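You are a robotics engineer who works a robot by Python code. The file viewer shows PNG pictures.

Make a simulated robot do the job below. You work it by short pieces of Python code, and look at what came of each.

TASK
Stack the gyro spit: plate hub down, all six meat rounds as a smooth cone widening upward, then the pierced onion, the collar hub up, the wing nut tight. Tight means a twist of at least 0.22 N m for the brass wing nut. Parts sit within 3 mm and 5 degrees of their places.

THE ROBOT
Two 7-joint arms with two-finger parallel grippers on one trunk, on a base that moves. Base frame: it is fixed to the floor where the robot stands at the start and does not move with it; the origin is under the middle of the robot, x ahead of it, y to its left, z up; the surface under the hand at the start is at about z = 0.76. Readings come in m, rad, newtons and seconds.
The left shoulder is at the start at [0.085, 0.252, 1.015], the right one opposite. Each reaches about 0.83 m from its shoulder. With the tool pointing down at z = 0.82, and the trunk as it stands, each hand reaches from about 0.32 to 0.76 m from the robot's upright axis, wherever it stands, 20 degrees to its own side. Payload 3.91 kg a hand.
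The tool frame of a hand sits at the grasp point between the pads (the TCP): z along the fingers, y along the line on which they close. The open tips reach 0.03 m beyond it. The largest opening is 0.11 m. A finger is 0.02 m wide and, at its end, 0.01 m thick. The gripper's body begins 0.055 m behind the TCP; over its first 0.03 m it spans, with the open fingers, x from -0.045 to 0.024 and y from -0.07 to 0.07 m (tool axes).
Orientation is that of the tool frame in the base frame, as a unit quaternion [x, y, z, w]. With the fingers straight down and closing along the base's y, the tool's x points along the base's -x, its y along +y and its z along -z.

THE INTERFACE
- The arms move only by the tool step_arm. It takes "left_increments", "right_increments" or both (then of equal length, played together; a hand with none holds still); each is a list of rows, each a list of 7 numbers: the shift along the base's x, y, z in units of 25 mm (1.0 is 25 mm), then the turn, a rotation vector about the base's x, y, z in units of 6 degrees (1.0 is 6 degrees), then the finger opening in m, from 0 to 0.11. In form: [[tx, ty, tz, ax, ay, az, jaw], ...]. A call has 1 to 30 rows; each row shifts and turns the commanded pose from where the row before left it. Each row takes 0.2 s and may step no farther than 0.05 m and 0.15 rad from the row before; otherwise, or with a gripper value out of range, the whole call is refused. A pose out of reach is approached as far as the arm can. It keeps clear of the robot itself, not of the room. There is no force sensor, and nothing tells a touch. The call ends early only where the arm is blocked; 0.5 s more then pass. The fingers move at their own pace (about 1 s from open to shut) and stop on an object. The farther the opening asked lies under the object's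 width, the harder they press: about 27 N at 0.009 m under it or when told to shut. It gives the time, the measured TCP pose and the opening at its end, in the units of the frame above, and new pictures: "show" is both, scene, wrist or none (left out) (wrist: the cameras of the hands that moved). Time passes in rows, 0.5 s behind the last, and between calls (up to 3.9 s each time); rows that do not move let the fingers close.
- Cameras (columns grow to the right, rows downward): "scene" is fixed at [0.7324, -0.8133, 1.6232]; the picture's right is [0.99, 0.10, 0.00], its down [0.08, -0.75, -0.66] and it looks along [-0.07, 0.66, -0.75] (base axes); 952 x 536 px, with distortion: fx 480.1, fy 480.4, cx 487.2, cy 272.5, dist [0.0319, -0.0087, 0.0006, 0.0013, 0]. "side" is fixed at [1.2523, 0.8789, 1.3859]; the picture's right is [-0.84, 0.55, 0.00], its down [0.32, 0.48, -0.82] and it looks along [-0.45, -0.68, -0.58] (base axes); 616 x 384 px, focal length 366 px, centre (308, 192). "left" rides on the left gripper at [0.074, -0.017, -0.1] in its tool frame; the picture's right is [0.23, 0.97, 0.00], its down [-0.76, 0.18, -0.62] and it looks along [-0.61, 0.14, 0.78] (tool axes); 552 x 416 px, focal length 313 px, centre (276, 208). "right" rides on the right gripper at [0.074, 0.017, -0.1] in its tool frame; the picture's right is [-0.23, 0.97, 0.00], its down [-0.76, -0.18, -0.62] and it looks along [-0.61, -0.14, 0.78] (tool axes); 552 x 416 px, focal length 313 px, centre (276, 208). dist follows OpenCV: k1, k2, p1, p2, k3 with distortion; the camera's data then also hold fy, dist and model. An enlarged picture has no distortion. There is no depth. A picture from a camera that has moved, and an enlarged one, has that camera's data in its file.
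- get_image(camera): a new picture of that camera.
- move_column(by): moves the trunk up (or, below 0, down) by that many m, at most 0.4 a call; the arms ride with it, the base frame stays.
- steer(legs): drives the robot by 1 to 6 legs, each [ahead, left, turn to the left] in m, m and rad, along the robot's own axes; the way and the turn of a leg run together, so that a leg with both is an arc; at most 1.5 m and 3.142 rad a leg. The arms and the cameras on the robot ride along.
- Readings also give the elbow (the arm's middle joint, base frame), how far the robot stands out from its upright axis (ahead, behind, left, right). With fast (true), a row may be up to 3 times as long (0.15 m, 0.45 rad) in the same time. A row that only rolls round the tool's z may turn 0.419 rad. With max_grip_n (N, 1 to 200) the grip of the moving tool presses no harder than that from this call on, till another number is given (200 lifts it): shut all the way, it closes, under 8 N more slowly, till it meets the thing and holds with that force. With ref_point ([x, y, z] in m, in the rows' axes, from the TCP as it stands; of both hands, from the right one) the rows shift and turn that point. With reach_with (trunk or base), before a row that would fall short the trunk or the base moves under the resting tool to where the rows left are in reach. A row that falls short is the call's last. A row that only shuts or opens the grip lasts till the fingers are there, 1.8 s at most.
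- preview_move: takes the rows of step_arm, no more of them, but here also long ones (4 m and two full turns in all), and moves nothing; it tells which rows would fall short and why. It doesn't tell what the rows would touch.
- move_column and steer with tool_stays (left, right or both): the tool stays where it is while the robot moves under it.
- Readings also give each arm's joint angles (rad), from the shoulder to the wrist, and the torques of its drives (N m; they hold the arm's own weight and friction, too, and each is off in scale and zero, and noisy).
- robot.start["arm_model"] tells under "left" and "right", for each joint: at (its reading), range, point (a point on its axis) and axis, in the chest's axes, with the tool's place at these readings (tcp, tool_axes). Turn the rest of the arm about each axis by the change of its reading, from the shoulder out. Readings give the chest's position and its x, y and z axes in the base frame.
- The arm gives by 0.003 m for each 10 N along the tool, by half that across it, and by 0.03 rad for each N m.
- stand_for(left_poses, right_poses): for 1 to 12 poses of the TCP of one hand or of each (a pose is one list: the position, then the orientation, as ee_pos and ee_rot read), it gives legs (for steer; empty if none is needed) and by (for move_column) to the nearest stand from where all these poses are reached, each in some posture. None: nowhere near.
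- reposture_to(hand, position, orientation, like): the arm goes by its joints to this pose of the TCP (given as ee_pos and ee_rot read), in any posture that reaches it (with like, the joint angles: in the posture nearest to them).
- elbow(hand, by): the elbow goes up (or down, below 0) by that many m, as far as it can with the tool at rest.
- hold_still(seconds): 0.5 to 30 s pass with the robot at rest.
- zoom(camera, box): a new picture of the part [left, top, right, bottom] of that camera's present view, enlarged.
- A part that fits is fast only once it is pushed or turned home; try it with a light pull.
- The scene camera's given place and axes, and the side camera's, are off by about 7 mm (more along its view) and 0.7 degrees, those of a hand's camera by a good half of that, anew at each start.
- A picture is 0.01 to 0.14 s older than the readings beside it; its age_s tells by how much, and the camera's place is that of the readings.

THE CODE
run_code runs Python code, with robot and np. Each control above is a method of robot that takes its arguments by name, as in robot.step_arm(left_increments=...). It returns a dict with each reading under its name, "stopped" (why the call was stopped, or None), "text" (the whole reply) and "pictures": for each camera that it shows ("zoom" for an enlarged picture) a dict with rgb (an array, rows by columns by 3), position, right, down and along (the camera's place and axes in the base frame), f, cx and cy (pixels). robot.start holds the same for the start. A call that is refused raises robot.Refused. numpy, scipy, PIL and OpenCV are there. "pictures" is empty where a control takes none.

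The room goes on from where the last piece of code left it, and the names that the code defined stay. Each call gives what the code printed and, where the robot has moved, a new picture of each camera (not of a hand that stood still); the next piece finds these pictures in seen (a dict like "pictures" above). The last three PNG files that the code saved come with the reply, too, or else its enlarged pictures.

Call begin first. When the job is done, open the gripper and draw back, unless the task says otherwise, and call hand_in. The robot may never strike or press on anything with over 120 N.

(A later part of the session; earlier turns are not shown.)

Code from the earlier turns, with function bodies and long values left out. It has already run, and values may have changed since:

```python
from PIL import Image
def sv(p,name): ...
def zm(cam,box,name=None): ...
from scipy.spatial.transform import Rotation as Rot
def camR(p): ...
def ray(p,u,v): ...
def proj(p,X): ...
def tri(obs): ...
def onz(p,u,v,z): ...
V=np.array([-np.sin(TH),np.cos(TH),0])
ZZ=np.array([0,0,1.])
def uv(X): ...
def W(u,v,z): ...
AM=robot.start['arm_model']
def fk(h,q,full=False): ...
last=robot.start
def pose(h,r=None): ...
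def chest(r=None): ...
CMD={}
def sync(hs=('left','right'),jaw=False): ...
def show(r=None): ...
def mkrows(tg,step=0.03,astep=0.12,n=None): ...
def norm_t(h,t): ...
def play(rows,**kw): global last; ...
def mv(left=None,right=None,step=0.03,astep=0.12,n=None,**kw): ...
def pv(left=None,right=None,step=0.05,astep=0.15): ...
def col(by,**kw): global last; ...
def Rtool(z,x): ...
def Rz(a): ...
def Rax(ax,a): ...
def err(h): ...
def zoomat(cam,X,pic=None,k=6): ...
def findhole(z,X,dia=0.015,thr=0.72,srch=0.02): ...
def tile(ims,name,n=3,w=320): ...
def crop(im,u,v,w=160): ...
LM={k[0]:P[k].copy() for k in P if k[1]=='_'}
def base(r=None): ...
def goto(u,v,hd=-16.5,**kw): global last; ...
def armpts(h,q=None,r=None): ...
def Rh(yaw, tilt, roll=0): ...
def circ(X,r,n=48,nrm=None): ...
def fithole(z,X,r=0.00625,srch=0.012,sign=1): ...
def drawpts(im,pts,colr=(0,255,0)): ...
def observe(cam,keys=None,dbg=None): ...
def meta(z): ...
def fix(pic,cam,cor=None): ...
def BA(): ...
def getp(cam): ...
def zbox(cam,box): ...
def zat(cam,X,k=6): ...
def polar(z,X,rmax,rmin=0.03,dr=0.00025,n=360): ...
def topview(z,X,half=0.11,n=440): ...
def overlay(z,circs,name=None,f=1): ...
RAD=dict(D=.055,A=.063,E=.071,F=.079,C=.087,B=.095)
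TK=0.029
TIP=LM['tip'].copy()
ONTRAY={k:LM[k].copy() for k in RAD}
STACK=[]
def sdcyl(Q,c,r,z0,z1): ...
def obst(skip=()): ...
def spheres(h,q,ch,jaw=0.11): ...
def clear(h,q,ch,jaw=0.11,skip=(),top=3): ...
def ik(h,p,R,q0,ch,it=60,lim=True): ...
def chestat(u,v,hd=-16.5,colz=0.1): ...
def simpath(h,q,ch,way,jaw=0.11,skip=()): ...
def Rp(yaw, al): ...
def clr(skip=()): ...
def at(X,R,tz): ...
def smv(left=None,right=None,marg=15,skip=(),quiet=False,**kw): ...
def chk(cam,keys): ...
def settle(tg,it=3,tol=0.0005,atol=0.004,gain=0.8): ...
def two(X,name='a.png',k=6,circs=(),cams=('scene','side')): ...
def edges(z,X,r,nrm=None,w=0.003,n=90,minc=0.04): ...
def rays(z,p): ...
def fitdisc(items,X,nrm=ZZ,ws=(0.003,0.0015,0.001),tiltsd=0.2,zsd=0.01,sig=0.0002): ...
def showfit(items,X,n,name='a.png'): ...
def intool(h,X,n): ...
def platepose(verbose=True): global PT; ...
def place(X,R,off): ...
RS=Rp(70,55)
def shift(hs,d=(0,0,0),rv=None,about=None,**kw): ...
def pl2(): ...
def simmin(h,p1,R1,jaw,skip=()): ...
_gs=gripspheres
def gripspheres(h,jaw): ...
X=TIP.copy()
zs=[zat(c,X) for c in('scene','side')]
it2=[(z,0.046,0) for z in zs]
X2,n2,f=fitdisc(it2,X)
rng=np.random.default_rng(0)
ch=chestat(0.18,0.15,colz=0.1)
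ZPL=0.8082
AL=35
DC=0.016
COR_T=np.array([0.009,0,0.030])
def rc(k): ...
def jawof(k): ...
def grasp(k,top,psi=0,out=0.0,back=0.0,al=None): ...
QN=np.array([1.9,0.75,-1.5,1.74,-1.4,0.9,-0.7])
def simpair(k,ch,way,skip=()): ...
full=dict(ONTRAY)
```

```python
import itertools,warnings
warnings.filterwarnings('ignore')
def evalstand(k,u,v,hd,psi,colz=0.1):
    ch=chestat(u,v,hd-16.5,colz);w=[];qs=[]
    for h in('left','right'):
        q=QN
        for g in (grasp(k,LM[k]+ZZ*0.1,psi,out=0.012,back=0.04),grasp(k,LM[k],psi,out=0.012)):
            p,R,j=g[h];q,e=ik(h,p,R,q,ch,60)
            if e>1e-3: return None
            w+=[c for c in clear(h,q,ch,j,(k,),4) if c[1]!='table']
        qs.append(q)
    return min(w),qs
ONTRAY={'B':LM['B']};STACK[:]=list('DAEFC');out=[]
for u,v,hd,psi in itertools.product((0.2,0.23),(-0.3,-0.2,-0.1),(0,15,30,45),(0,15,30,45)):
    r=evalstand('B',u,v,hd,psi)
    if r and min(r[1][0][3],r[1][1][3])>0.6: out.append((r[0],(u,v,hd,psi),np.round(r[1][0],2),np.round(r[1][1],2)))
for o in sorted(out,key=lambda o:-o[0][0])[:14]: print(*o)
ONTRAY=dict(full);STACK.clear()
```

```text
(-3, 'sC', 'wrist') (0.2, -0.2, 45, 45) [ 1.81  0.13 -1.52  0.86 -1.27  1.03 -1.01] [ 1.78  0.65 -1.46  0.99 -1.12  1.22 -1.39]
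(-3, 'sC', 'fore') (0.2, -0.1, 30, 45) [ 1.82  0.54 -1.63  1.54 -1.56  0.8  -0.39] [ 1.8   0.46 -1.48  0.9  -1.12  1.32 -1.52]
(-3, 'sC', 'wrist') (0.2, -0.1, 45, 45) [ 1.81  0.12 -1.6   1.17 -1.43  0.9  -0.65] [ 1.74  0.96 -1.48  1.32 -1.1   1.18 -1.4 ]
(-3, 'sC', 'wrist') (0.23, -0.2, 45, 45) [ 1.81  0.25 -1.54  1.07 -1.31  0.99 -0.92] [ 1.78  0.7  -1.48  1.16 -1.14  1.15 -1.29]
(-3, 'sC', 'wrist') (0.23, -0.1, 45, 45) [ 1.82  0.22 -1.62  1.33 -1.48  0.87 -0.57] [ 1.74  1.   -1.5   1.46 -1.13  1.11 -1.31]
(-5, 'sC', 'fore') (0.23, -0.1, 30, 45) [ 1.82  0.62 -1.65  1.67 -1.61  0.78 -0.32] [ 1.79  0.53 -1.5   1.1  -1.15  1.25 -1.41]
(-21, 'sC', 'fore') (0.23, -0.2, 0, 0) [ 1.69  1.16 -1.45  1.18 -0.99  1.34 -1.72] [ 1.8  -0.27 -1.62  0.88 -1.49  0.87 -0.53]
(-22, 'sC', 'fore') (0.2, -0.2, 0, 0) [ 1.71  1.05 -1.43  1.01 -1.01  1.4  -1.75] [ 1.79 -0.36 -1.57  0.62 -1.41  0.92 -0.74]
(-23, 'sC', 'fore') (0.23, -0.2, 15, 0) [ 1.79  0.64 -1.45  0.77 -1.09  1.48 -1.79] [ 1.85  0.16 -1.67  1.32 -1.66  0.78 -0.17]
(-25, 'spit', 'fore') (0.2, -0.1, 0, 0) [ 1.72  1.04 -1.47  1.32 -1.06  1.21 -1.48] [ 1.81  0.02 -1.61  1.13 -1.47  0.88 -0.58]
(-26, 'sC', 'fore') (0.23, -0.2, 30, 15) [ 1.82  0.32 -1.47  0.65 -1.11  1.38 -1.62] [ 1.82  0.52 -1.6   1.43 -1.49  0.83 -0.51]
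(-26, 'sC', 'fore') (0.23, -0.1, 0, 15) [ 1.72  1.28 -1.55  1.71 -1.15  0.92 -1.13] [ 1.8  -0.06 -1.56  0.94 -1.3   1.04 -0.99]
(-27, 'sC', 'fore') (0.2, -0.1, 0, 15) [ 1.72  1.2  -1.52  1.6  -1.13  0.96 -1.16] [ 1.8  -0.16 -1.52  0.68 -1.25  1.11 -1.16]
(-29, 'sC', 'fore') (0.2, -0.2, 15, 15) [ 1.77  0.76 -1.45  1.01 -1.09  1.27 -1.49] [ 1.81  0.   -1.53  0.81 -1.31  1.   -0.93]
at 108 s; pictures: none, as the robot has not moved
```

```python
ONTRAY={'B':LM['B']};STACK[:]=list('DAEFC');out=[]
for AL in(23,28):
  for u,v,hd,psi,cz in itertools.product((0.2,),(-0.2,-0.12),(15,30,45),(30,45,60),(0.08,0.16)):
    r=evalstand('B',u,v,hd,psi,cz)
    if r and min(r[1][0][3],r[1][1][3])>0.6: out.append((r[0],(AL,u,v,hd,psi,cz),np.round(r[1][0],2),np.round(r[1][1],2)))
for o in sorted(out,key=lambda o:-o[0][0])[:24]: print(*o)
ONTRAY=dict(full);STACK.clear();AL=35
```

```text
(66, 'sC', 'wrist') (23, 0.2, -0.2, 45, 60, 0.08) [ 1.96  0.17 -1.66  1.17 -1.52  1.04 -0.34] [ 1.92  0.45 -1.53  0.74 -1.25  1.43 -1.6 ]
(66, 'sC', 'wrist') (23, 0.2, -0.12, 45, 60, 0.16) [ 1.77  0.04 -1.76  1.13 -1.63  0.9  -0.21] [ 1.71  0.62 -1.57  0.9  -1.24  1.3  -1.66]
(63, 'sC', 'fore') (23, 0.2, -0.12, 45, 60, 0.08) [ 1.98  0.1  -1.7   1.32 -1.62  1.   -0.08] [ 1.9   0.75 -1.53  1.14 -1.26  1.39 -1.51]
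(57, 'sC', 'wrist') (28, 0.2, -0.2, 45, 60, 0.08) [ 1.93  0.22 -1.63  1.23 -1.53  0.96 -0.35] [ 1.9   0.43 -1.49  0.65 -1.18  1.46 -1.68]
(57, 'sC', 'wrist') (28, 0.2, -0.12, 45, 60, 0.08) [ 1.95  0.15 -1.69  1.38 -1.65  0.92 -0.08] [ 1.87  0.74 -1.49  1.07 -1.19  1.41 -1.58]
(57, 'sC', 'wrist') (28, 0.2, -0.12, 45, 60, 0.16) [ 1.74  0.09 -1.74  1.19 -1.66  0.81 -0.21] [ 1.69  0.6  -1.53  0.8  -1.16  1.34 -1.76]
(32, 'sC', 'wrist') (23, 0.2, -0.2, 45, 45, 0.08) [ 1.94  0.06 -1.6   0.86 -1.37  1.16 -0.84] [ 1.91  0.65 -1.55  1.13 -1.29  1.26 -1.18]
(32, 'sC', 'wrist') (23, 0.2, -0.12, 45, 45, 0.08) [ 1.95  0.04 -1.64  1.09 -1.45  1.09 -0.58] [ 1.89  0.9  -1.55  1.4  -1.3   1.23 -1.16]
(32, 'sC', 'wrist') (23, 0.2, -0.12, 45, 45, 0.16) [ 1.74 -0.05 -1.68  0.84 -1.44  1.01 -0.75] [ 1.7   0.8  -1.6   1.21 -1.28  1.12 -1.29]
(31, 'sC', 'fore') (23, 0.2, -0.12, 30, 45, 0.16) [ 1.76  0.4  -1.71  1.31 -1.56  0.91 -0.45] [ 1.73  0.27 -1.59  0.7  -1.26  1.25 -1.51]
(20, 'sC', 'fore') (23, 0.2, -0.12, 30, 45, 0.08) [ 1.96  0.48 -1.66  1.49 -1.55  1.03 -0.33] [ 1.93  0.41 -1.56  0.99 -1.28  1.32 -1.32]
(16, 'sC', 'wrist') (28, 0.2, -0.2, 45, 45, 0.08) [ 1.91  0.1  -1.56  0.9  -1.34  1.11 -0.88] [ 1.88  0.67 -1.51  1.1  -1.22  1.24 -1.25]
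(16, 'sC', 'wrist') (28, 0.2, -0.12, 30, 45, 0.16) [ 1.73  0.45 -1.68  1.33 -1.54  0.84 -0.5 ] [ 1.71  0.26 -1.55  0.62 -1.19  1.28 -1.6 ]
(16, 'sC', 'wrist') (28, 0.2, -0.12, 45, 45, 0.08) [ 1.91  0.09 -1.61  1.13 -1.44  1.02 -0.61] [ 1.85  0.92 -1.51  1.37 -1.22  1.22 -1.24]
(16, 'sC', 'wrist') (28, 0.2, -0.12, 45, 45, 0.16) [ 1.71 -0.   -1.64  0.89 -1.41  0.95 -0.8 ] [ 1.67  0.81 -1.56  1.17 -1.2   1.12 -1.38]
(14, 'sC', 'wrist') (23, 0.2, -0.2, 30, 30, 0.16) [ 1.73  0.3  -1.6   0.77 -1.29  1.14 -1.22] [ 1.74  0.16 -1.6   0.69 -1.31  1.12 -1.16]
(14, 'sC', 'fore') (23, 0.2, -0.12, 30, 30, 0.16) [ 1.74  0.3  -1.65  1.03 -1.38  1.05 -0.94] [ 1.74  0.47 -1.63  1.1  -1.35  1.07 -1.05]
(14, 'sC', 'wrist') (23, 0.2, -0.12, 45, 30, 0.08) [ 1.93 -0.12 -1.59  0.69 -1.32  1.24 -1.09] [ 1.9   1.02 -1.59  1.63 -1.4   1.09 -0.78]
(13, 'sC', 'fore') (23, 0.2, -0.2, 30, 30, 0.08) [ 1.93  0.43 -1.57  1.04 -1.32  1.21 -1.04] [ 1.93  0.3  -1.58  0.98 -1.34  1.19 -0.96]
(12, 'sC', 'fore') (28, 0.2, -0.12, 30, 45, 0.08) [ 1.92  0.52 -1.63  1.52 -1.54  0.95 -0.37] [ 1.9   0.42 -1.52  0.95 -1.22  1.32 -1.39]
(1, 'sC', 'fore') (23, 0.2, -0.12, 30, 30, 0.08) [ 1.94  0.39 -1.6   1.24 -1.4   1.14 -0.79] [ 1.93  0.56 -1.59  1.3  -1.37  1.17 -0.9 ]
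(-4, 'sC', 'fore') (23, 0.2, -0.12, 15, 30, 0.08) [ 1.92  0.85 -1.61  1.6  -1.46  1.07 -0.62] [ 1.93  0.06 -1.58  0.8  -1.31  1.26 -1.16]
(-5, 'sC', 'wrist') (28, 0.2, -0.2, 30, 30, 0.08) [ 1.9   0.46 -1.53  1.04 -1.26  1.18 -1.1 ] [ 1.9   0.33 -1.54  0.99 -1.29  1.15 -1.02]
(-5, 'sC', 'wrist') (28, 0.2, -0.2, 30, 30, 0.16) [ 1.71  0.32 -1.55  0.75 -1.23  1.13 -1.3 ] [ 1.71  0.19 -1.56  0.69 -1.25  1.1  -1.23]
at 108 s; pictures: none, as the robot has not moved
```

```python
smv(right=(W(0.58,0.2,1.05),Rp(90,35)))
col(0.07)
goto(0.08,0.40);clr();goto(0.08,-0.12);clr()
q,e=ik('left',W(0.52,0.1,1.15),Rp(-90,35),[2.3,0.75,-1.3,1.9,-1.05,1.3,-0.35],chest());print(q,e)
last=robot.reposture_to(hand='left',position=list(W(0.52,0.1,1.15)),orientation=list(Rot.from_matrix(Rp(-90,35)).as_quat()),like=list(q));sync();show();clr()
```

```text
right [0.5808 0.2006 1.0494] [ 1.   0.4 -0.6] [-0.7  0.7 -6.6] [2.255, 1.14, -1.243, 2.152, -0.988, 1.365, -0.48] [(204, 'E', 'elbow'), (208, 'A', 'finger'), (209, 'B', 'finger')]
base uv [0.0791 0.4008] -16.55848027928079 None
  clear left [(301, 'spit', 'finger'), (347, 'table', 'elbow'), (350, 'table', 'finger')]
  clear right [(222, 'C', 'elbow'), (223, 'spit', 'finger'), (225, 'E', 'elbow')]
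base uv [ 0.0789 -0.1231] -17.188733853924695 None
  clear left [(272, 'spit', 'finger'), (281, 'spit', 'elbow'), (305, 'A', 'finger')]
  clear right [(256, 'table', 'elbow'), (278, 'E', 'finger'), (317, 'F', 'finger')]
[ 2.2333  1.0869 -1.2642  1.9073 -0.949   1.4871 -0.6072] 7.630096314983863e-06
t 123.1 stopped None base [0.0406, -0.1406, -0.3] chest [0.085, -0.1521, 1.1414] trav [-0.397, 0.118] out [0.509, 0.293, 0.607, 0.594]
  left uv [0.5204 0.099  1.149 ] err mm [0. 0. 0.] rot mrad [0. 0. 0.] gap 0.11 
     q [2.199, 1.08, -1.213, 1.908, -0.962, 1.504, -0.595] tq [12.76, -1.23, 7.71, -1.85, 0.18, -0.47, -0.01] elb [0.3274 0.405  1.1684]
  right uv [ 0.475  -0.3214  1.118 ] err mm [0. 0. 0.] rot mrad [0. 0. 0.] gap 0.11 
     q [1.747, 0.963, -0.703, 2.108, -1.138, 1.623, -0.365] tq [12.69, 1.89, 7.22, -1.03, 0.2, -0.53, -0.01] elb [ 0.3407 -0.6378  1.0905]
  clear left [(207, 'spit', 'fore'), (282, 'spit', 'palm'), (311, 'C', 'finger')]
  clear right [(254, 'table', 'elbow'), (279, 'E', 'finger'), (317, 'F', 'finger')]
at 123 s; pictures: scene, right, left, side
```

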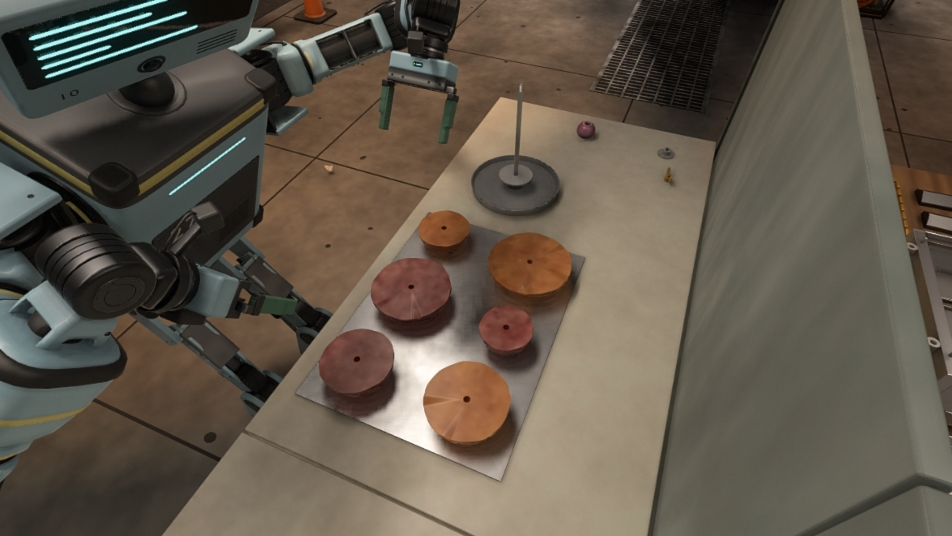

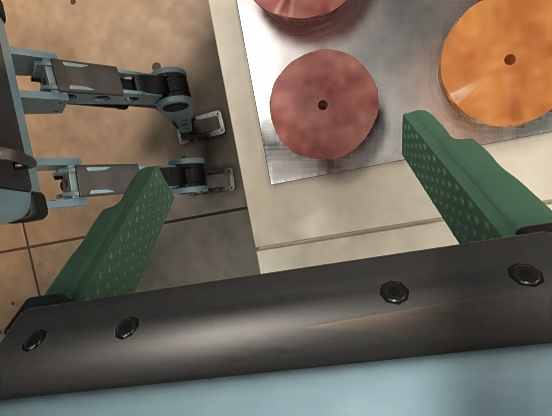

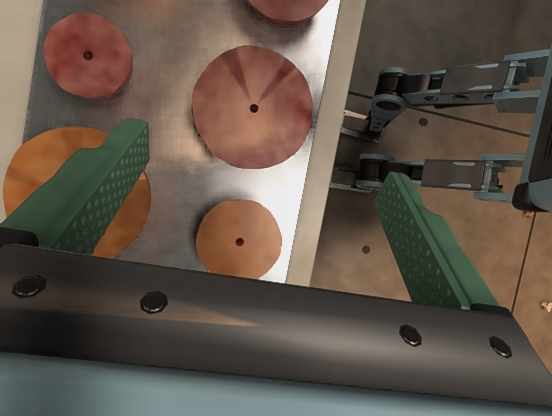

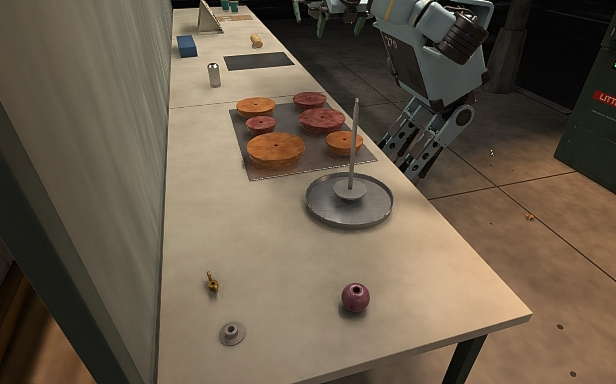

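```python
def blank(): Image.fromarray(np.zeros((8,8,3),np.uint8)).save('a.png')
def elb(h,by):
    global last
    last=robot.elbow(hand=h,by=by);print('elbow',h,last[h+'_joint angles'],uv(np.array(last[h+'_elbow'])),*err(h))
k='D'
smv(**grasp(k,W(0.56,-0.09,1.0),out=0.012,back=0.03))
elb('right',0.07)
goto(0.18,-0.123);clr()
smv(**grasp(k,LM[k]+ZZ*0.07,out=0.012,back=0.04),skip=(k,),step=0.02)
chk('left',k);chk('right',k);show();blank()
```

```text
left [0.5592 0.0062 1.0289] [-0.4  1.5  0.9] [ 1.8  0.9 -0.8] [1.988, 0.869, -1.332, 1.916, -1.236, 1.234, -0.536] [(150, 'spit', 'elbow'), (189, 'C', 'finger'), (219, 'D', 'finger')]
right [ 0.5609 -0.1832  1.0244] [ 1.4  1.3 -3.6] [-2.7 -0.8 -5.5] [1.7, 0.555, -0.963, 1.859, -1.529, 1.477, -0.367] [(186, 'E', 'finger'), (197, 'C', 'finger'), (201, 'F', 'finger')]
elbow right [1.951, 0.653, -1.306, 1.852, -1.347, 1.229, -0.415] [ 0.4139 -0.5583  1.1128] [ 1.7  0.9 -3.5] [-3.2 -1.   4.8]
base uv [ 0.174  -0.1216] -16.673071838306956 None
  clear left [(68, 'spit', 'elbow'), (189, 'C', 'finger'), (189, 'D', 'finger')]
  clear right [(185, 'F', 'finger'), (191, 'E', 'finger'), (203, 'D', 'finger')]
left [0.7596 0.0632 0.9183] [1.4 1.6 0. ] [1.6 2.2 3. ] [1.792, 0.756, -1.358, 1.445, -1.255, 1.222, -0.984] [(60, 'spit', 'elbow'), (76, 'B', 'finger'), (130, 'table', 'finger')]
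right [ 0.758  -0.1387  0.9187] [-0.3  1.4  0.4] [-0.7  4.   2. ] [1.805, 0.407, -1.367, 1.37, -1.422, 1.152, -0.712] [(78, 'F', 'finger'), (132, 'table', 'finger'), (155, 'C', 'finger')]
  left D [1.8 1.4 0. ] 1.004
  right D [ 0.9 -0.7  0. ] 1.002
t 131.1 stopped None base [0.1327, -0.1662, -0.291] chest [0.1813, -0.1802, 1.1424] trav [-0.397, 0.118] out [0.636, 0.292, 0.532, 0.431]
  left uv [0.7596 0.0632 0.9183] err mm [1.4 1.6 0. ] rot mrad [1.6 2.2 3. ] gap 0.0593 
     q [1.792, 0.756, -1.358, 1.445, -1.255, 1.222, -0.984] tq [17.76, 2.13, 8.82, 1.46, 0.37, -0.37, 0.0] elb [0.5009 0.3382 1.0735]
  right uv [ 0.758  -0.1387  0.9187] err mm [-0.3  1.4  0.4] rot mrad [-0.7  4.   2. ] gap 0.0591 
     q [1.805, 0.407, -1.367, 1.37, -1.422, 1.152, -0.712] tq [20.18, 0.12, 8.96, 1.84, 0.32, -0.44, 0.03] elb [ 0.553  -0.4808  1.0638]
at 131 s; pictures: scene, right, left, side, a.png
```

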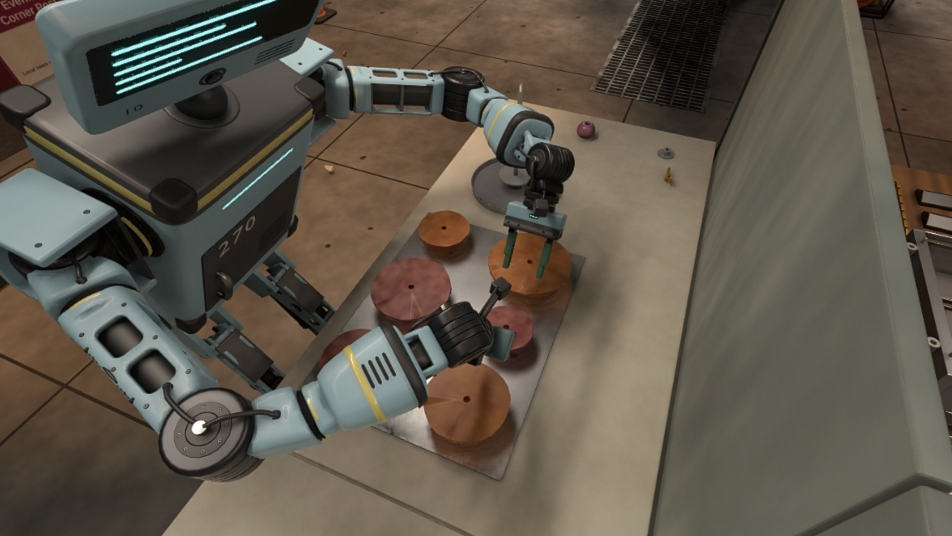

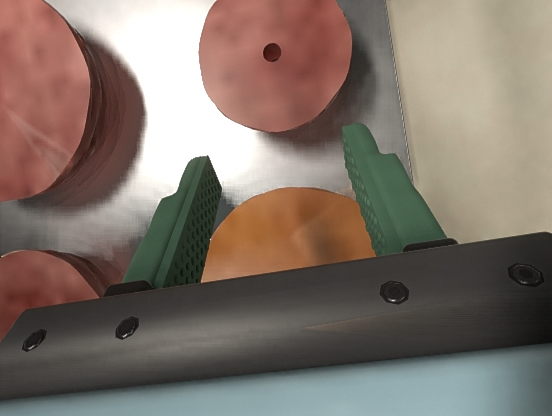

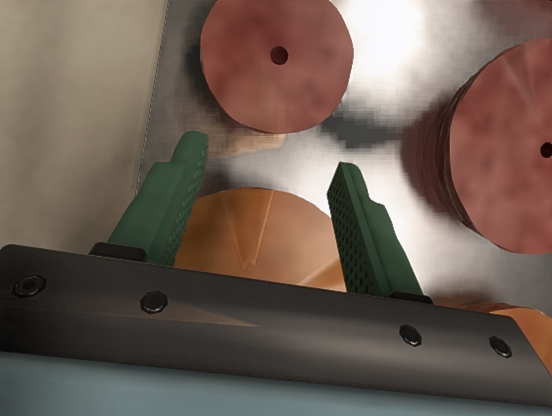

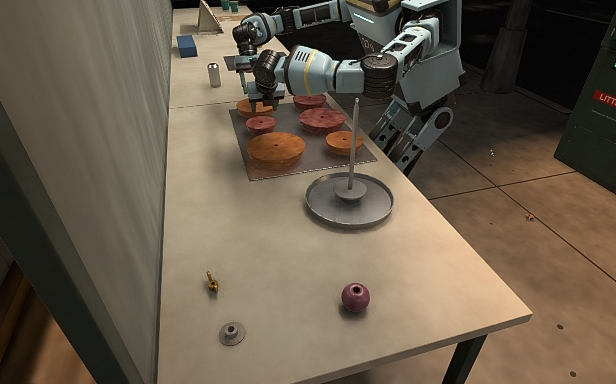

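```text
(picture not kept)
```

```python
HS=('left','right')
def jac(h):
    c,Rc=chest();t,R,pts,axs=fk(h,last[h+'_joint angles'],True)
    return np.vstack([Rc@np.cross(axs,t+R@COR_T-pts).T,Rc@axs.T])
def tq(n=1):
    o={h:[last[h+'_joint torques']] for h in HS}
    for i in range(n-1):
        mv(left=(None,),right=(None,))
        for h in HS: o[h].append(last[h+'_joint torques'])
    return {h:np.mean(o[h],0) for h in HS}
SG=np.array([.45,.45,.25,.25,.08,.08,.06])
def force(h,t,t0):
    J=jac(h);A=np.vstack([J.T/SG[:,None],np.c_[np.zeros((3,3)),np.eye(3)/0.15]])
    w=np.linalg.lstsq(A,np.r_[(t[h]-t0[h])/SG,0,0,0],rcond=None)[0];return uv(w[:3])
def tips(cmd=False):
    return {h:(CMD[h][0]+CMD[h][1]@COR_T if cmd else pose(h)[0]+pose(h)[1]@COR_T) for h in HS}
def axis():
    t=tips(True);e=t['left']-t['right'];e[2]=0;return e/np.linalg.norm(e)
def defl():
    a,b=tips(),tips(True);e=axis();return ((a['left']-a['right'])@e-(b['left']-b['right'])@e)*1000
def squeeze(d,**kw):
    e=axis();mv(left=(CMD['left'][0]-e*d,),right=(CMD['right'][0]+e*d,),**kw)
def rep(t0=None,n=1):
    t=tq(n);a=tips();s='span %.1f defl %.1f dz %.1f du %.1f gaps %.1f %.1f z %.1f'%((a['left']-a['right'])@axis()*1000,defl(),(a['left']-a['right'])[2]*1000,(a['left']-a['right'])@np.cross(axis(),ZZ)*1000,last['left_finger_gap']*1000,last['right_finger_gap']*1000,(a['left']+a['right'])[2]*500)
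    if t0: s+=' FL %s FR %s'%(force('left',t,t0).round(1),force('right',t,t0).round(1))
    print(s)
C0=LM[k]+W(0.0008,0,0)
smv(**grasp(k,C0+ZZ*0.03,out=0.013),skip=(k,),step=0.015,marg=10)
smv(**grasp(k,C0,out=0.012),skip=(k,),step=0.008,marg=3)
g=grasp(k,C0,out=0.005);mv(**g,step=0.003);settle({h:g[h][:2] for h in HS},it=2,tol=0.0008,atol=0.008)
T0=tq(3);rep(T0)
for i in range(4):
    squeeze(0.002);rep(T0,2)
two(LM[k],'a.png',5)
```

```text
left [0.7586 0.0405 0.8451] [-0.5  1.4 -0.4] [-0.8  4.4 -0.4] [1.693, 0.686, -1.412, 1.381, -1.3, 1.1, -1.037] [(24, 'B', 'finger'), (57, 'table', 'finger'), (71, 'spit', 'elbow')]
right [ 0.7591 -0.1172  0.8451] [-0.2  0.9 -0.4] [0.8 5.1 2.5] [1.698, 0.325, -1.407, 1.257, -1.48, 1.054, -0.782] [(24, 'F', 'finger'), (58, 'table', 'finger'), (120, 'C', 'finger')]
left [0.7584 0.0382 0.8163] [-1.1  0.2  0.8] [-0.   3.4  1.1] [1.648, 0.663, -1.417, 1.337, -1.312, 1.066, -1.079] [(6, 'B', 'finger'), (29, 'table', 'finger'), (74, 'spit', 'elbow')]
right [ 0.759  -0.116   0.8153] [-0.2  1.2 -0.2] [-0.7  4.   2. ] [1.653, 0.307, -1.415, 1.211, -1.492, 1.021, -0.826] [(7, 'F', 'finger'), (29, 'table', 'finger'), (100, 'F', 'wrist')]
 settle left [-0.3 -0.2  0.9] [ 0.5  2.2 -7.4]
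 settle right [-0.6  0.6  0.2] [ 1.  -3.2  1.1]
span 91.1 defl -0.7 dz 0.4 du -1.0 gaps 59.3 59.1 z 796.7 FL [0.1 0.1 0.2] FR [ 0.  -0.1 -0.2]
span 90.0 defl 2.2 dz 2.3 du 0.2 gaps 59.3 59.1 z 795.0 FL [0.3 0.2 0.2] FR [-0.1  0.3 -0.4]
span 84.2 defl 0.3 dz -0.1 du -0.8 gaps 59.3 59.1 z 794.7 FL [0.6 0.3 0.1] FR [ 0.1  0.9 -0.3]
span 83.8 defl 4.0 dz 0.7 du -1.9 gaps 58.9 59.3 z 795.2 FL [-0.1 -2.9  0.2] FR [ 0.9  4.  -0.5]
span 84.3 defl 8.5 dz 1.0 du -0.1 gaps 59.2 59.6 z 795.4 FL [ 0.2 -6.8 -0.4] FR [0.2 7.1 0.6]
at 141 s; pictures: scene, right, left, side, a.png
```

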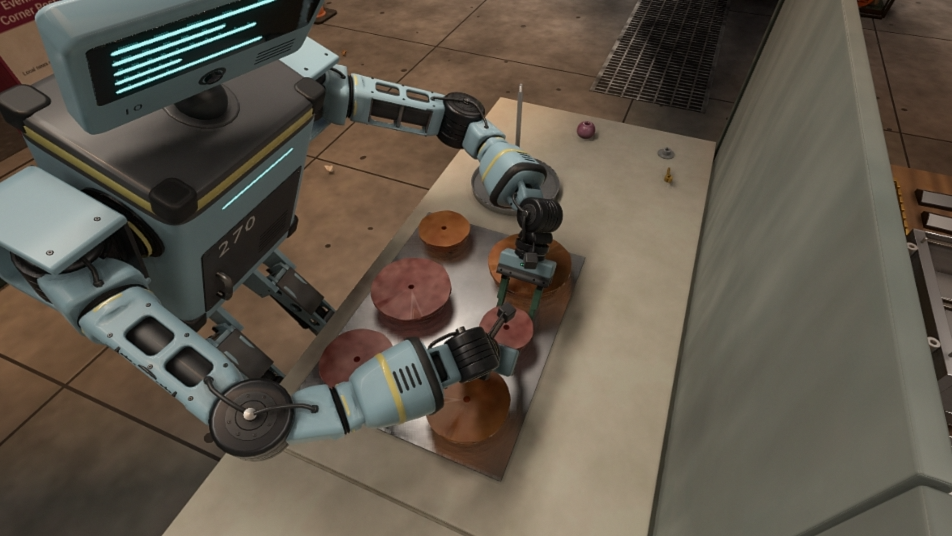

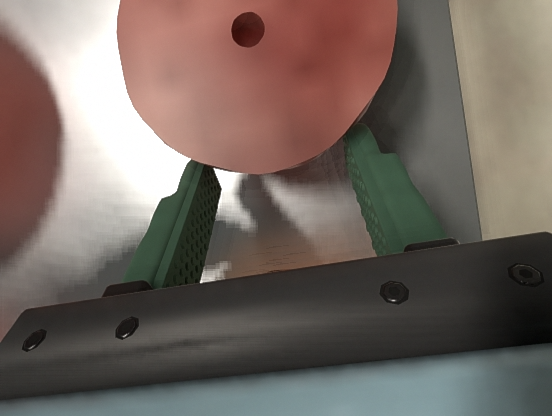

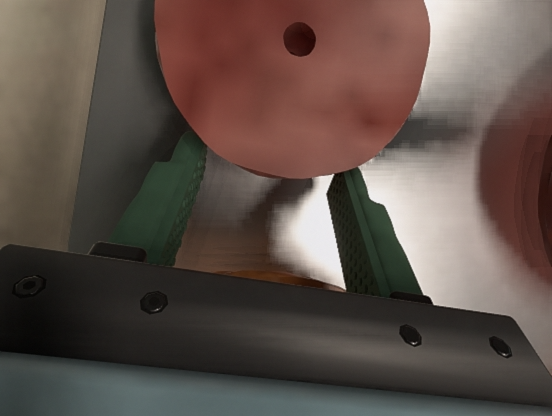

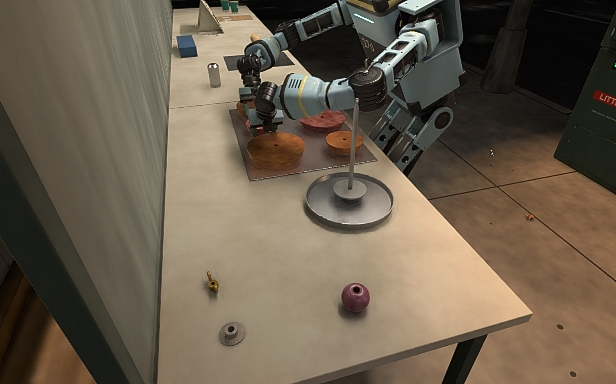

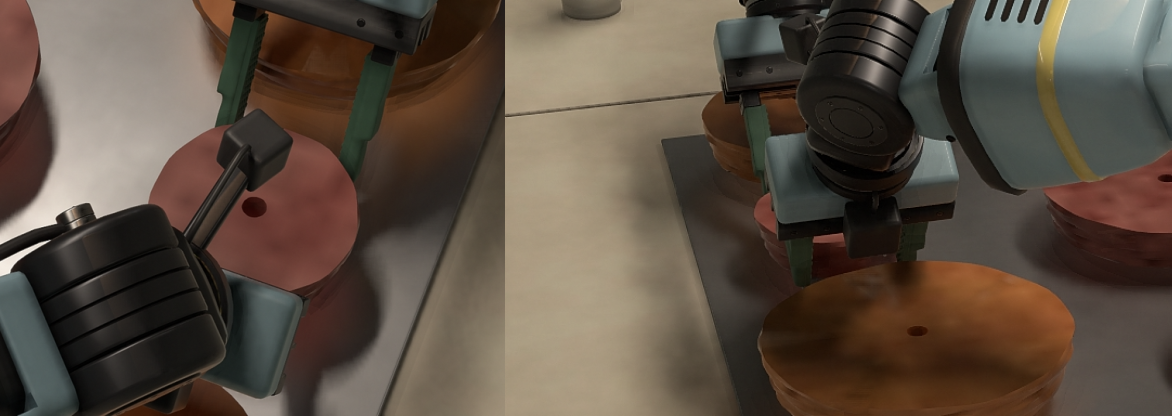

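```python
def roundpose(k,guess,cams=('left','right'),verbose=True,img=None,srch=0.008):
    obs=[];dbg=[]
    for c in cams:
        z=zat(c,guess,4 if c in HS else 6)
        if z is None: continue
        b=fithole(z,guess,r=0.0065,srch=srch)
        dbg.append(crop(drawpts(z['rgb'],b['pts']),*b['uv'],240))
        if b['frac']>0.7 and 0.88<b['k']<1.12: obs.append((z,*b['uv']))
        elif verbose: print('   no hole in',c,round(b['frac'],2),round(b['k'],2))
    if img: tile(dbg,img,len(dbg),240)
    if len(obs)<2: return None
    X,e=tri(obs)
    if verbose: print('  hole',uv(X),e)
    return X
def roundtilt(k,X,cams=('left','right'),img=None):
    zs=[getp(c) if c in HS else zat(c,X,5) for c in cams];it=[(z,RAD[k],0) for z in zs]
    X2,n,f=fitdisc(it,X,ws=(0.004,0.003,0.002),zsd=0.002)
    print('  rim',uv(X2),'n',uv(n),round(f,2))
    if img: showfit(it,X2,n,img)
    return X2,n
def mid(): t=tips();return (t['left']+t['right'])/2
X=roundpose(k,LM[k]);roundtilt(k,X);OFF=X-mid();print(uv(OFF))
squeeze(0.0035,n=2);rep(T0,2)
X=roundpose(k,mid()+OFF);roundtilt(k,X)
shift(HS,ZZ*0.006,step=0.002);rep(T0,2)
X=roundpose(k,mid()+OFF);roundtilt(k,X,img='a.png');print(uv(X-mid()))
```

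```text
hole [ 0.7595 -0.0391  0.8103] [0.6, 0.6]
  rim [ 0.7597 -0.039   0.8114] n [-0.0093  0.0012  1.    ] 0.76
[-0.0003  0.0001  0.0149]
span 83.1 defl 14.2 dz 1.0 du 1.0 gaps 59.7 59.9 z 795.1 FL [  0.2 -12.7  -0.9] FR [ 1.5 14.8 -0.5]
  hole [ 0.7603 -0.0392  0.8102] [1.0, 1.0]
  rim [ 0.76   -0.0393  0.8102] n [-0.0003 -0.01    0.9999] 0.7
span 82.6 defl 13.8 dz 0.5 du -1.5 gaps 59.3 59.9 z 800.3 FL [ -1.3 -13.    1.3] FR [ 2.3 13.4  1.2]
  hole [ 0.7619 -0.0377  0.8156] [0.3, 0.3]
  rim [ 0.7622 -0.0382  0.8152] n [0.014  0.0138 0.9998] 0.92
[0.0006 0.0014 0.0154]
at 143 s; pictures: scene, right, left, side, a.png
```

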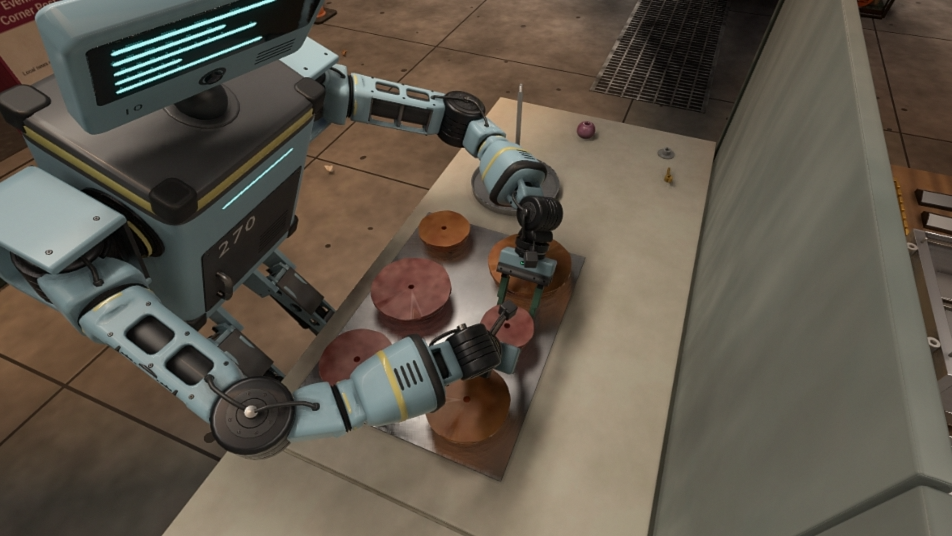

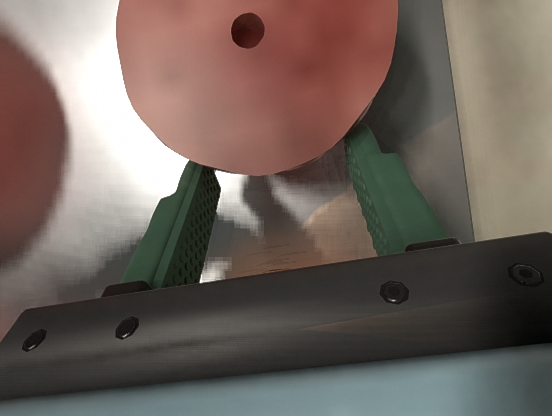

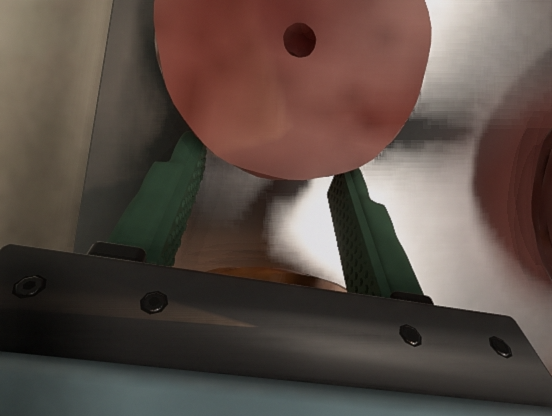

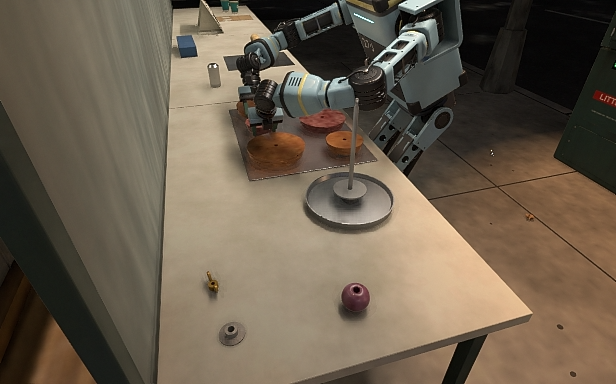

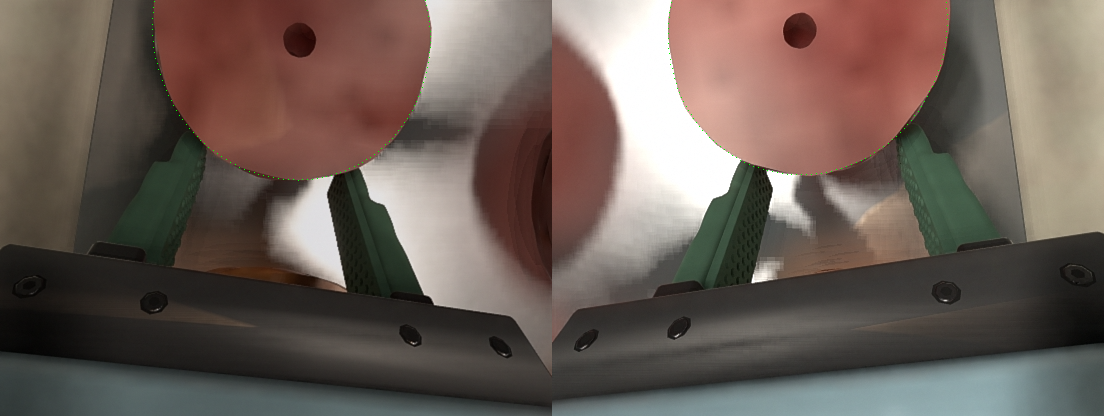

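```python
def walk(legs):
    global last
    b0,a0=base();m0=(pose('left')[0]+pose('right')[0])/2
    last=robot.steer(legs=[[float(x) for x in l] for l in legs])
    b1,a1=base();m1=(pose('left')[0]+pose('right')[0])/2;Q=Rz(np.degrees(a1-a0))
    for h in HS: CMD[h][0]=m1+Q@(CMD[h][0]-m0);CMD[h][1]=Q@CMD[h][1]
    print('base uv',uv(b1)[:2],round(np.degrees(a1)+16.5,2),last['stopped'],'t',last['time'])
def carry(u,v):
    b,a=base();d=W(u,v,0)-b
    walk([[d[0]*np.cos(a)+d[1]*np.sin(a),-d[0]*np.sin(a)+d[1]*np.cos(a),0]])
OFF=X-mid()
walk([[-0.005,0,0]]);rep(T0,1);X=roundpose(k,mid()+OFF);print(uv(X-mid()))
rep(T0,3);X=roundpose(k,mid()+OFF);print(uv(X-mid()));blank()
```

```text
base uv [ 0.1753 -0.1207] -0.34 None t 143.3
span 82.5 defl 13.7 dz 1.1 du -1.6 gaps 59.3 59.9 z 801.0 FL [ -1.  -13.3   1.2] FR [ 2.2 13.6  1.1]
  hole [ 0.7543 -0.0377  0.8158] [0.4, 0.4]
[-0.0004  0.0004  0.0148]
span 82.4 defl 13.6 dz 0.2 du -2.5 gaps 59.5 59.9 z 799.5 FL [ -1.  -13.3   0.9] FR [ 2.2 13.5  1.2]
  hole [ 0.7557 -0.0389  0.8135] [0.5, 0.5]
[0.0007 0.0001 0.014 ]
at 144 s; pictures: scene, right, left, side, a.png
```

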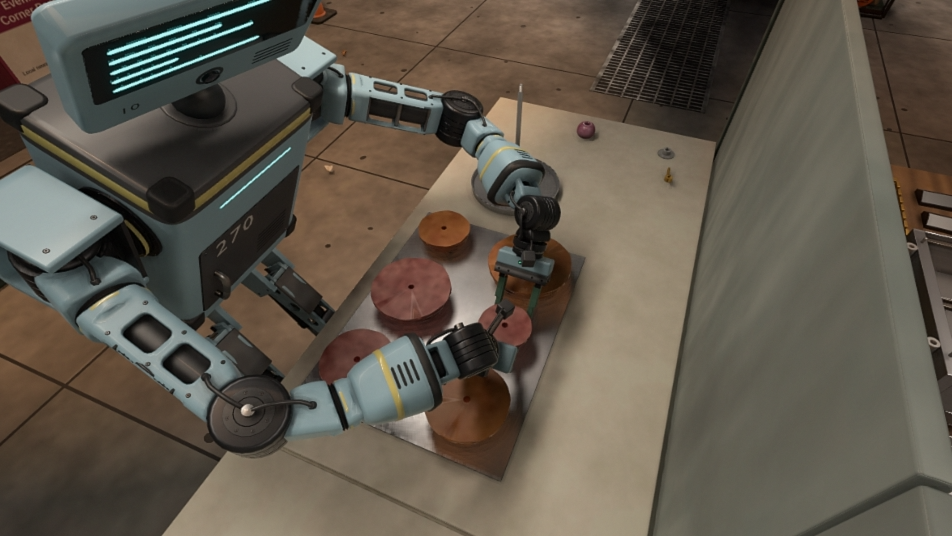

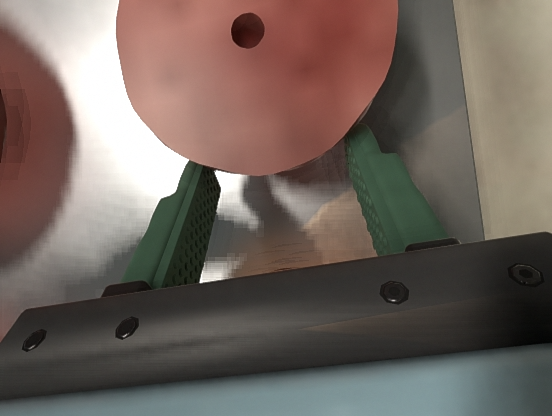

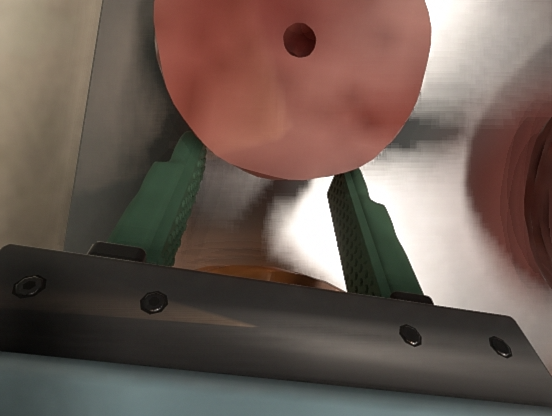

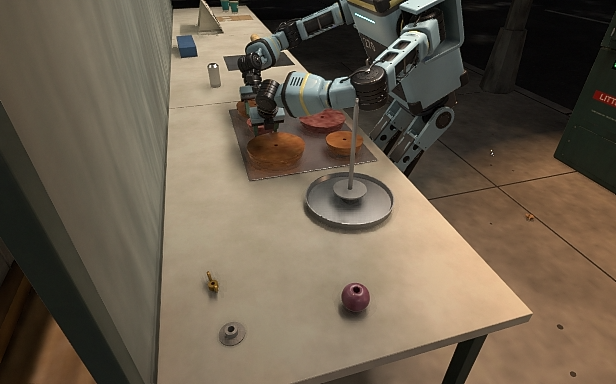

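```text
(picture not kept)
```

```python
ONTRAY.pop(k,None)
def pairto(X,psi=None,step=0.015,marg=10,**kw):
    d=X-(mid()+OFF);t={}
    for h in HS:
        p,R,j=CMD[h]
        if psi:
            c=mid();p=c+Rz(psi)@(p-c);R=Rz(psi)@R
        t[h]=(p+d,R)
    smv(**t,step=step,astep=0.04,marg=marg,quiet=True,**kw);rep()
def status():
    X=roundpose(k,mid()+OFF)
    if X is not None: print('  off',uv(X-mid())*1000)
    print('  q',last['left_joint angles'],last['right_joint angles']);clr();return X
pairto(mid()+OFF+ZZ*0.05,step=0.008,marg=3);status()
pairto(W(0.68,-0.10,0.98));status()
pairto(W(0.63,-0.121,1.125));status();blank()
```

```text
span 84.3 defl 15.4 dz -0.1 du -1.0 gaps 59.5 60.1 z 849.5
  hole [ 0.7563 -0.038   0.8638] [0.0, 0.0]
  off [-0.0433  0.5075 14.2047]
  q [1.733, 0.67, -1.398, 1.407, -1.325, 1.133, -0.963] [1.738, 0.293, -1.396, 1.255, -1.485, 1.093, -0.733]
  clear left [(47, 'B', 'finger'), (72, 'spit', 'elbow'), (82, 'table', 'finger')]
  clear right [(50, 'F', 'finger'), (82, 'table', 'finger'), (117, 'C', 'finger')]
span 80.9 defl 12.0 dz 0.0 du -1.6 gaps 60.2 60.3 z 965.3
  hole [ 0.6795 -0.1007  0.9791] [0.2, 0.2]
  off [ 0.1913  0.3993 13.7211]
  q [1.922, 0.71, -1.382, 1.805, -1.349, 1.176, -0.522] [1.868, 0.595, -1.311, 1.77, -1.431, 1.215, -0.447]
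  clear left [(67, 'spit', 'elbow'), (147, 'C', 'finger'), (170, 'F', 'finger')]
  clear right [(144, 'F', 'finger'), (159, 'E', 'finger'), (170, 'C', 'finger')]
span 81.9 defl 13.1 dz -0.5 du -2.0 gaps 60.2 60.5 z 1109.7
  hole [ 0.6301 -0.1235  1.1264] [0.5, 0.5]
  off [ 0.5274  0.5299 16.7255]
  q [2.161, 0.658, -1.248, 1.873, -1.182, 1.347, -0.286] [2.098, 0.66, -1.168, 1.878, -1.21, 1.4, -0.281]
  clear left [(104, 'spit', 'elbow'), (287, 'A', 'elbow'), (288, 'C', 'finger')]
  clear right [(288, 'F', 'finger'), (289, 'E', 'finger'), (301, 'C', 'finger')]
at 151 s; pictures: scene, right, left, side, a.png
```

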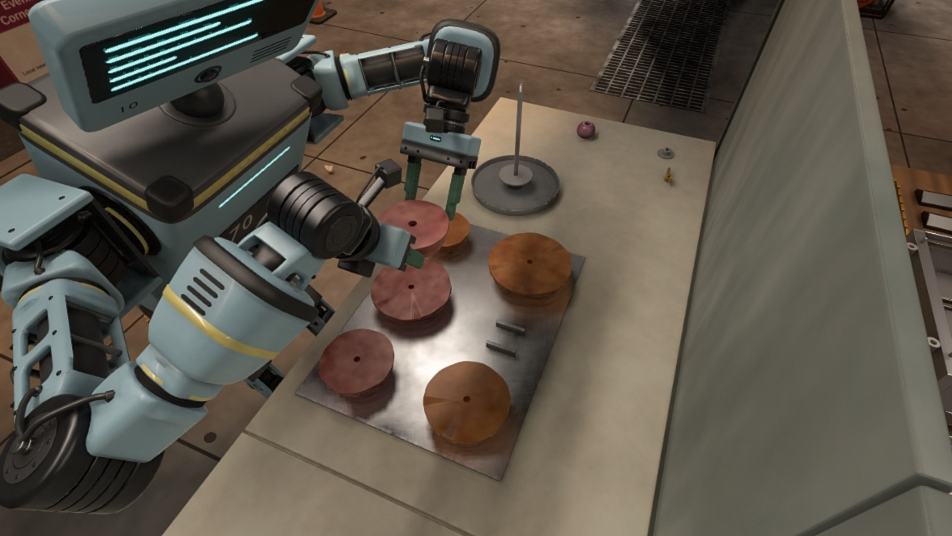

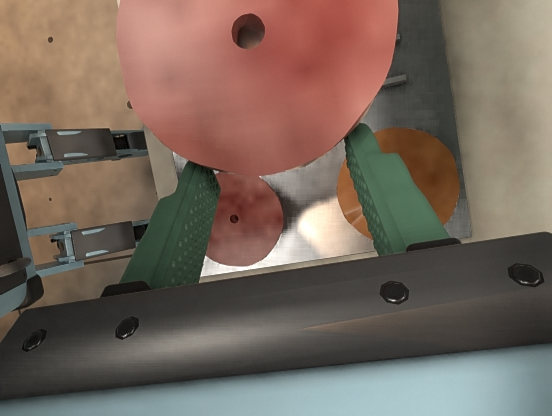

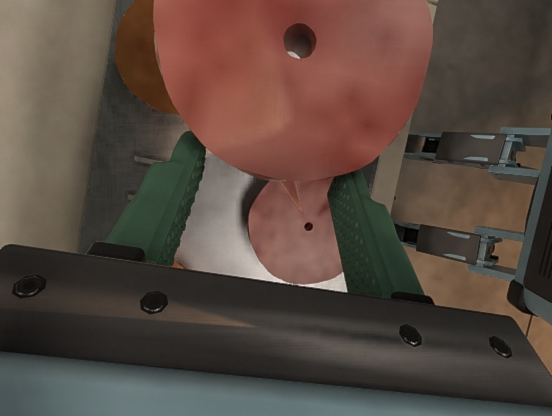

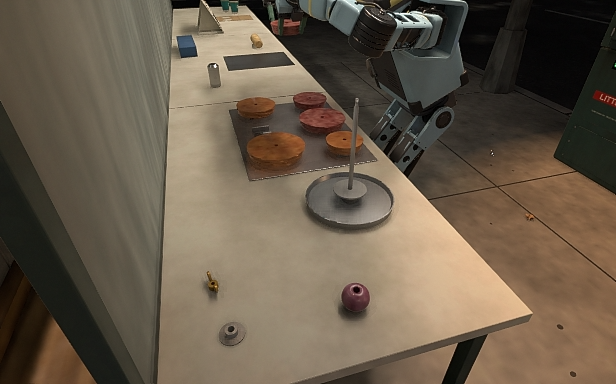

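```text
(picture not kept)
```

```python
def walkclear(d,da=0):
    c,Rc=chest();b,a=base();w=[]
    for t in np.linspace(0,1,int(np.linalg.norm(d)/0.02+abs(da)/3)+2):
        Q=Rz(da*t)
        for h in HS: w+=clear(h,last[h+'_joint angles'],(b+d*t+Q@(c-b),Q@Rc),last[h+'_finger_gap'],(),1)
    return min(w)
def carry(u,v,marg=20):
    b,a=base();d=W(u,v,0)-b;w=walkclear(d);print(' walk clearance',w)
    if w[0]<marg: raise RuntimeError('walk too close')
    walk([[d[0]*np.cos(a)+d[1]*np.sin(a),-d[0]*np.sin(a)+d[1]*np.cos(a),0]])
carry(0.09,-0.121);rep()
carry(0.09,0.1);rep()
carry(0.09,0.446);rep();X=status()
d=TIP-X;b=uv(base()[0]+d);carry(b[0],b[1]);rep();X=status();two(TIP+ZZ*0.02,'a.png',5)
```

```text
walk clearance (104, 'spit', 'elbow')
base uv [ 0.0875 -0.1208] -0.0 None t 152.8
span 81.0 defl 12.1 dz -1.0 du -0.6 gaps 60.2 60.5 z 1110.3
 walk clearance (115, 'spit', 'elbow')
base uv [0.0896 0.0972] -0.12 None t 155.5
span 82.2 defl 13.4 dz -0.0 du -1.9 gaps 60.2 60.5 z 1111.2
 walk clearance (38, 'spit', 'finger')
base uv [0.0948 0.4558] -0.06 None t 159.5
span 81.3 defl 12.4 dz 0.5 du -1.1 gaps 60.2 60.5 z 1110.3
  hole [0.5457 0.4536 1.1262] [0.0, 0.0]
  off [-0.1308  0.3502 15.9315]
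  q [2.159, 0.66, -1.246, 1.873, -1.18, 1.347, -0.286] [2.098, 0.66, -1.168, 1.878, -1.21, 1.4, -0.281]
  clear left [(66, 'spit', 'finger'), (228, 'spit', 'wrist'), (318, 'pan', 'finger')]
  clear right [(55, 'spit', 'finger'), (218, 'spit', 'wrist'), (266, 'C', 'elbow')]
 walk clearance (53, 'spit', 'finger')
base uv [0.1482 0.4504] 0.34 None t 161.0
span 83.3 defl 14.5 dz 0.0 du -0.2 gaps 60.2 60.5 z 1110.8
  hole [0.6016 0.4461 1.1256] [0.9, 0.9]
  off [ 0.9291  0.9702 14.7752]
  q [2.159, 0.66, -1.246, 1.873, -1.18, 1.347, -0.286] [2.098, 0.66, -1.168, 1.876, -1.21, 1.4, -0.281]
  clear left [(63, 'spit', 'finger'), (217, 'spit', 'wrist'), (318, 'pan', 'finger')]
  clear right [(65, 'spit', 'finger'), (218, 'spit', 'wrist'), (266, 'C', 'elbow')]
at 161 s; pictures: scene, right, left, side, a.png
```

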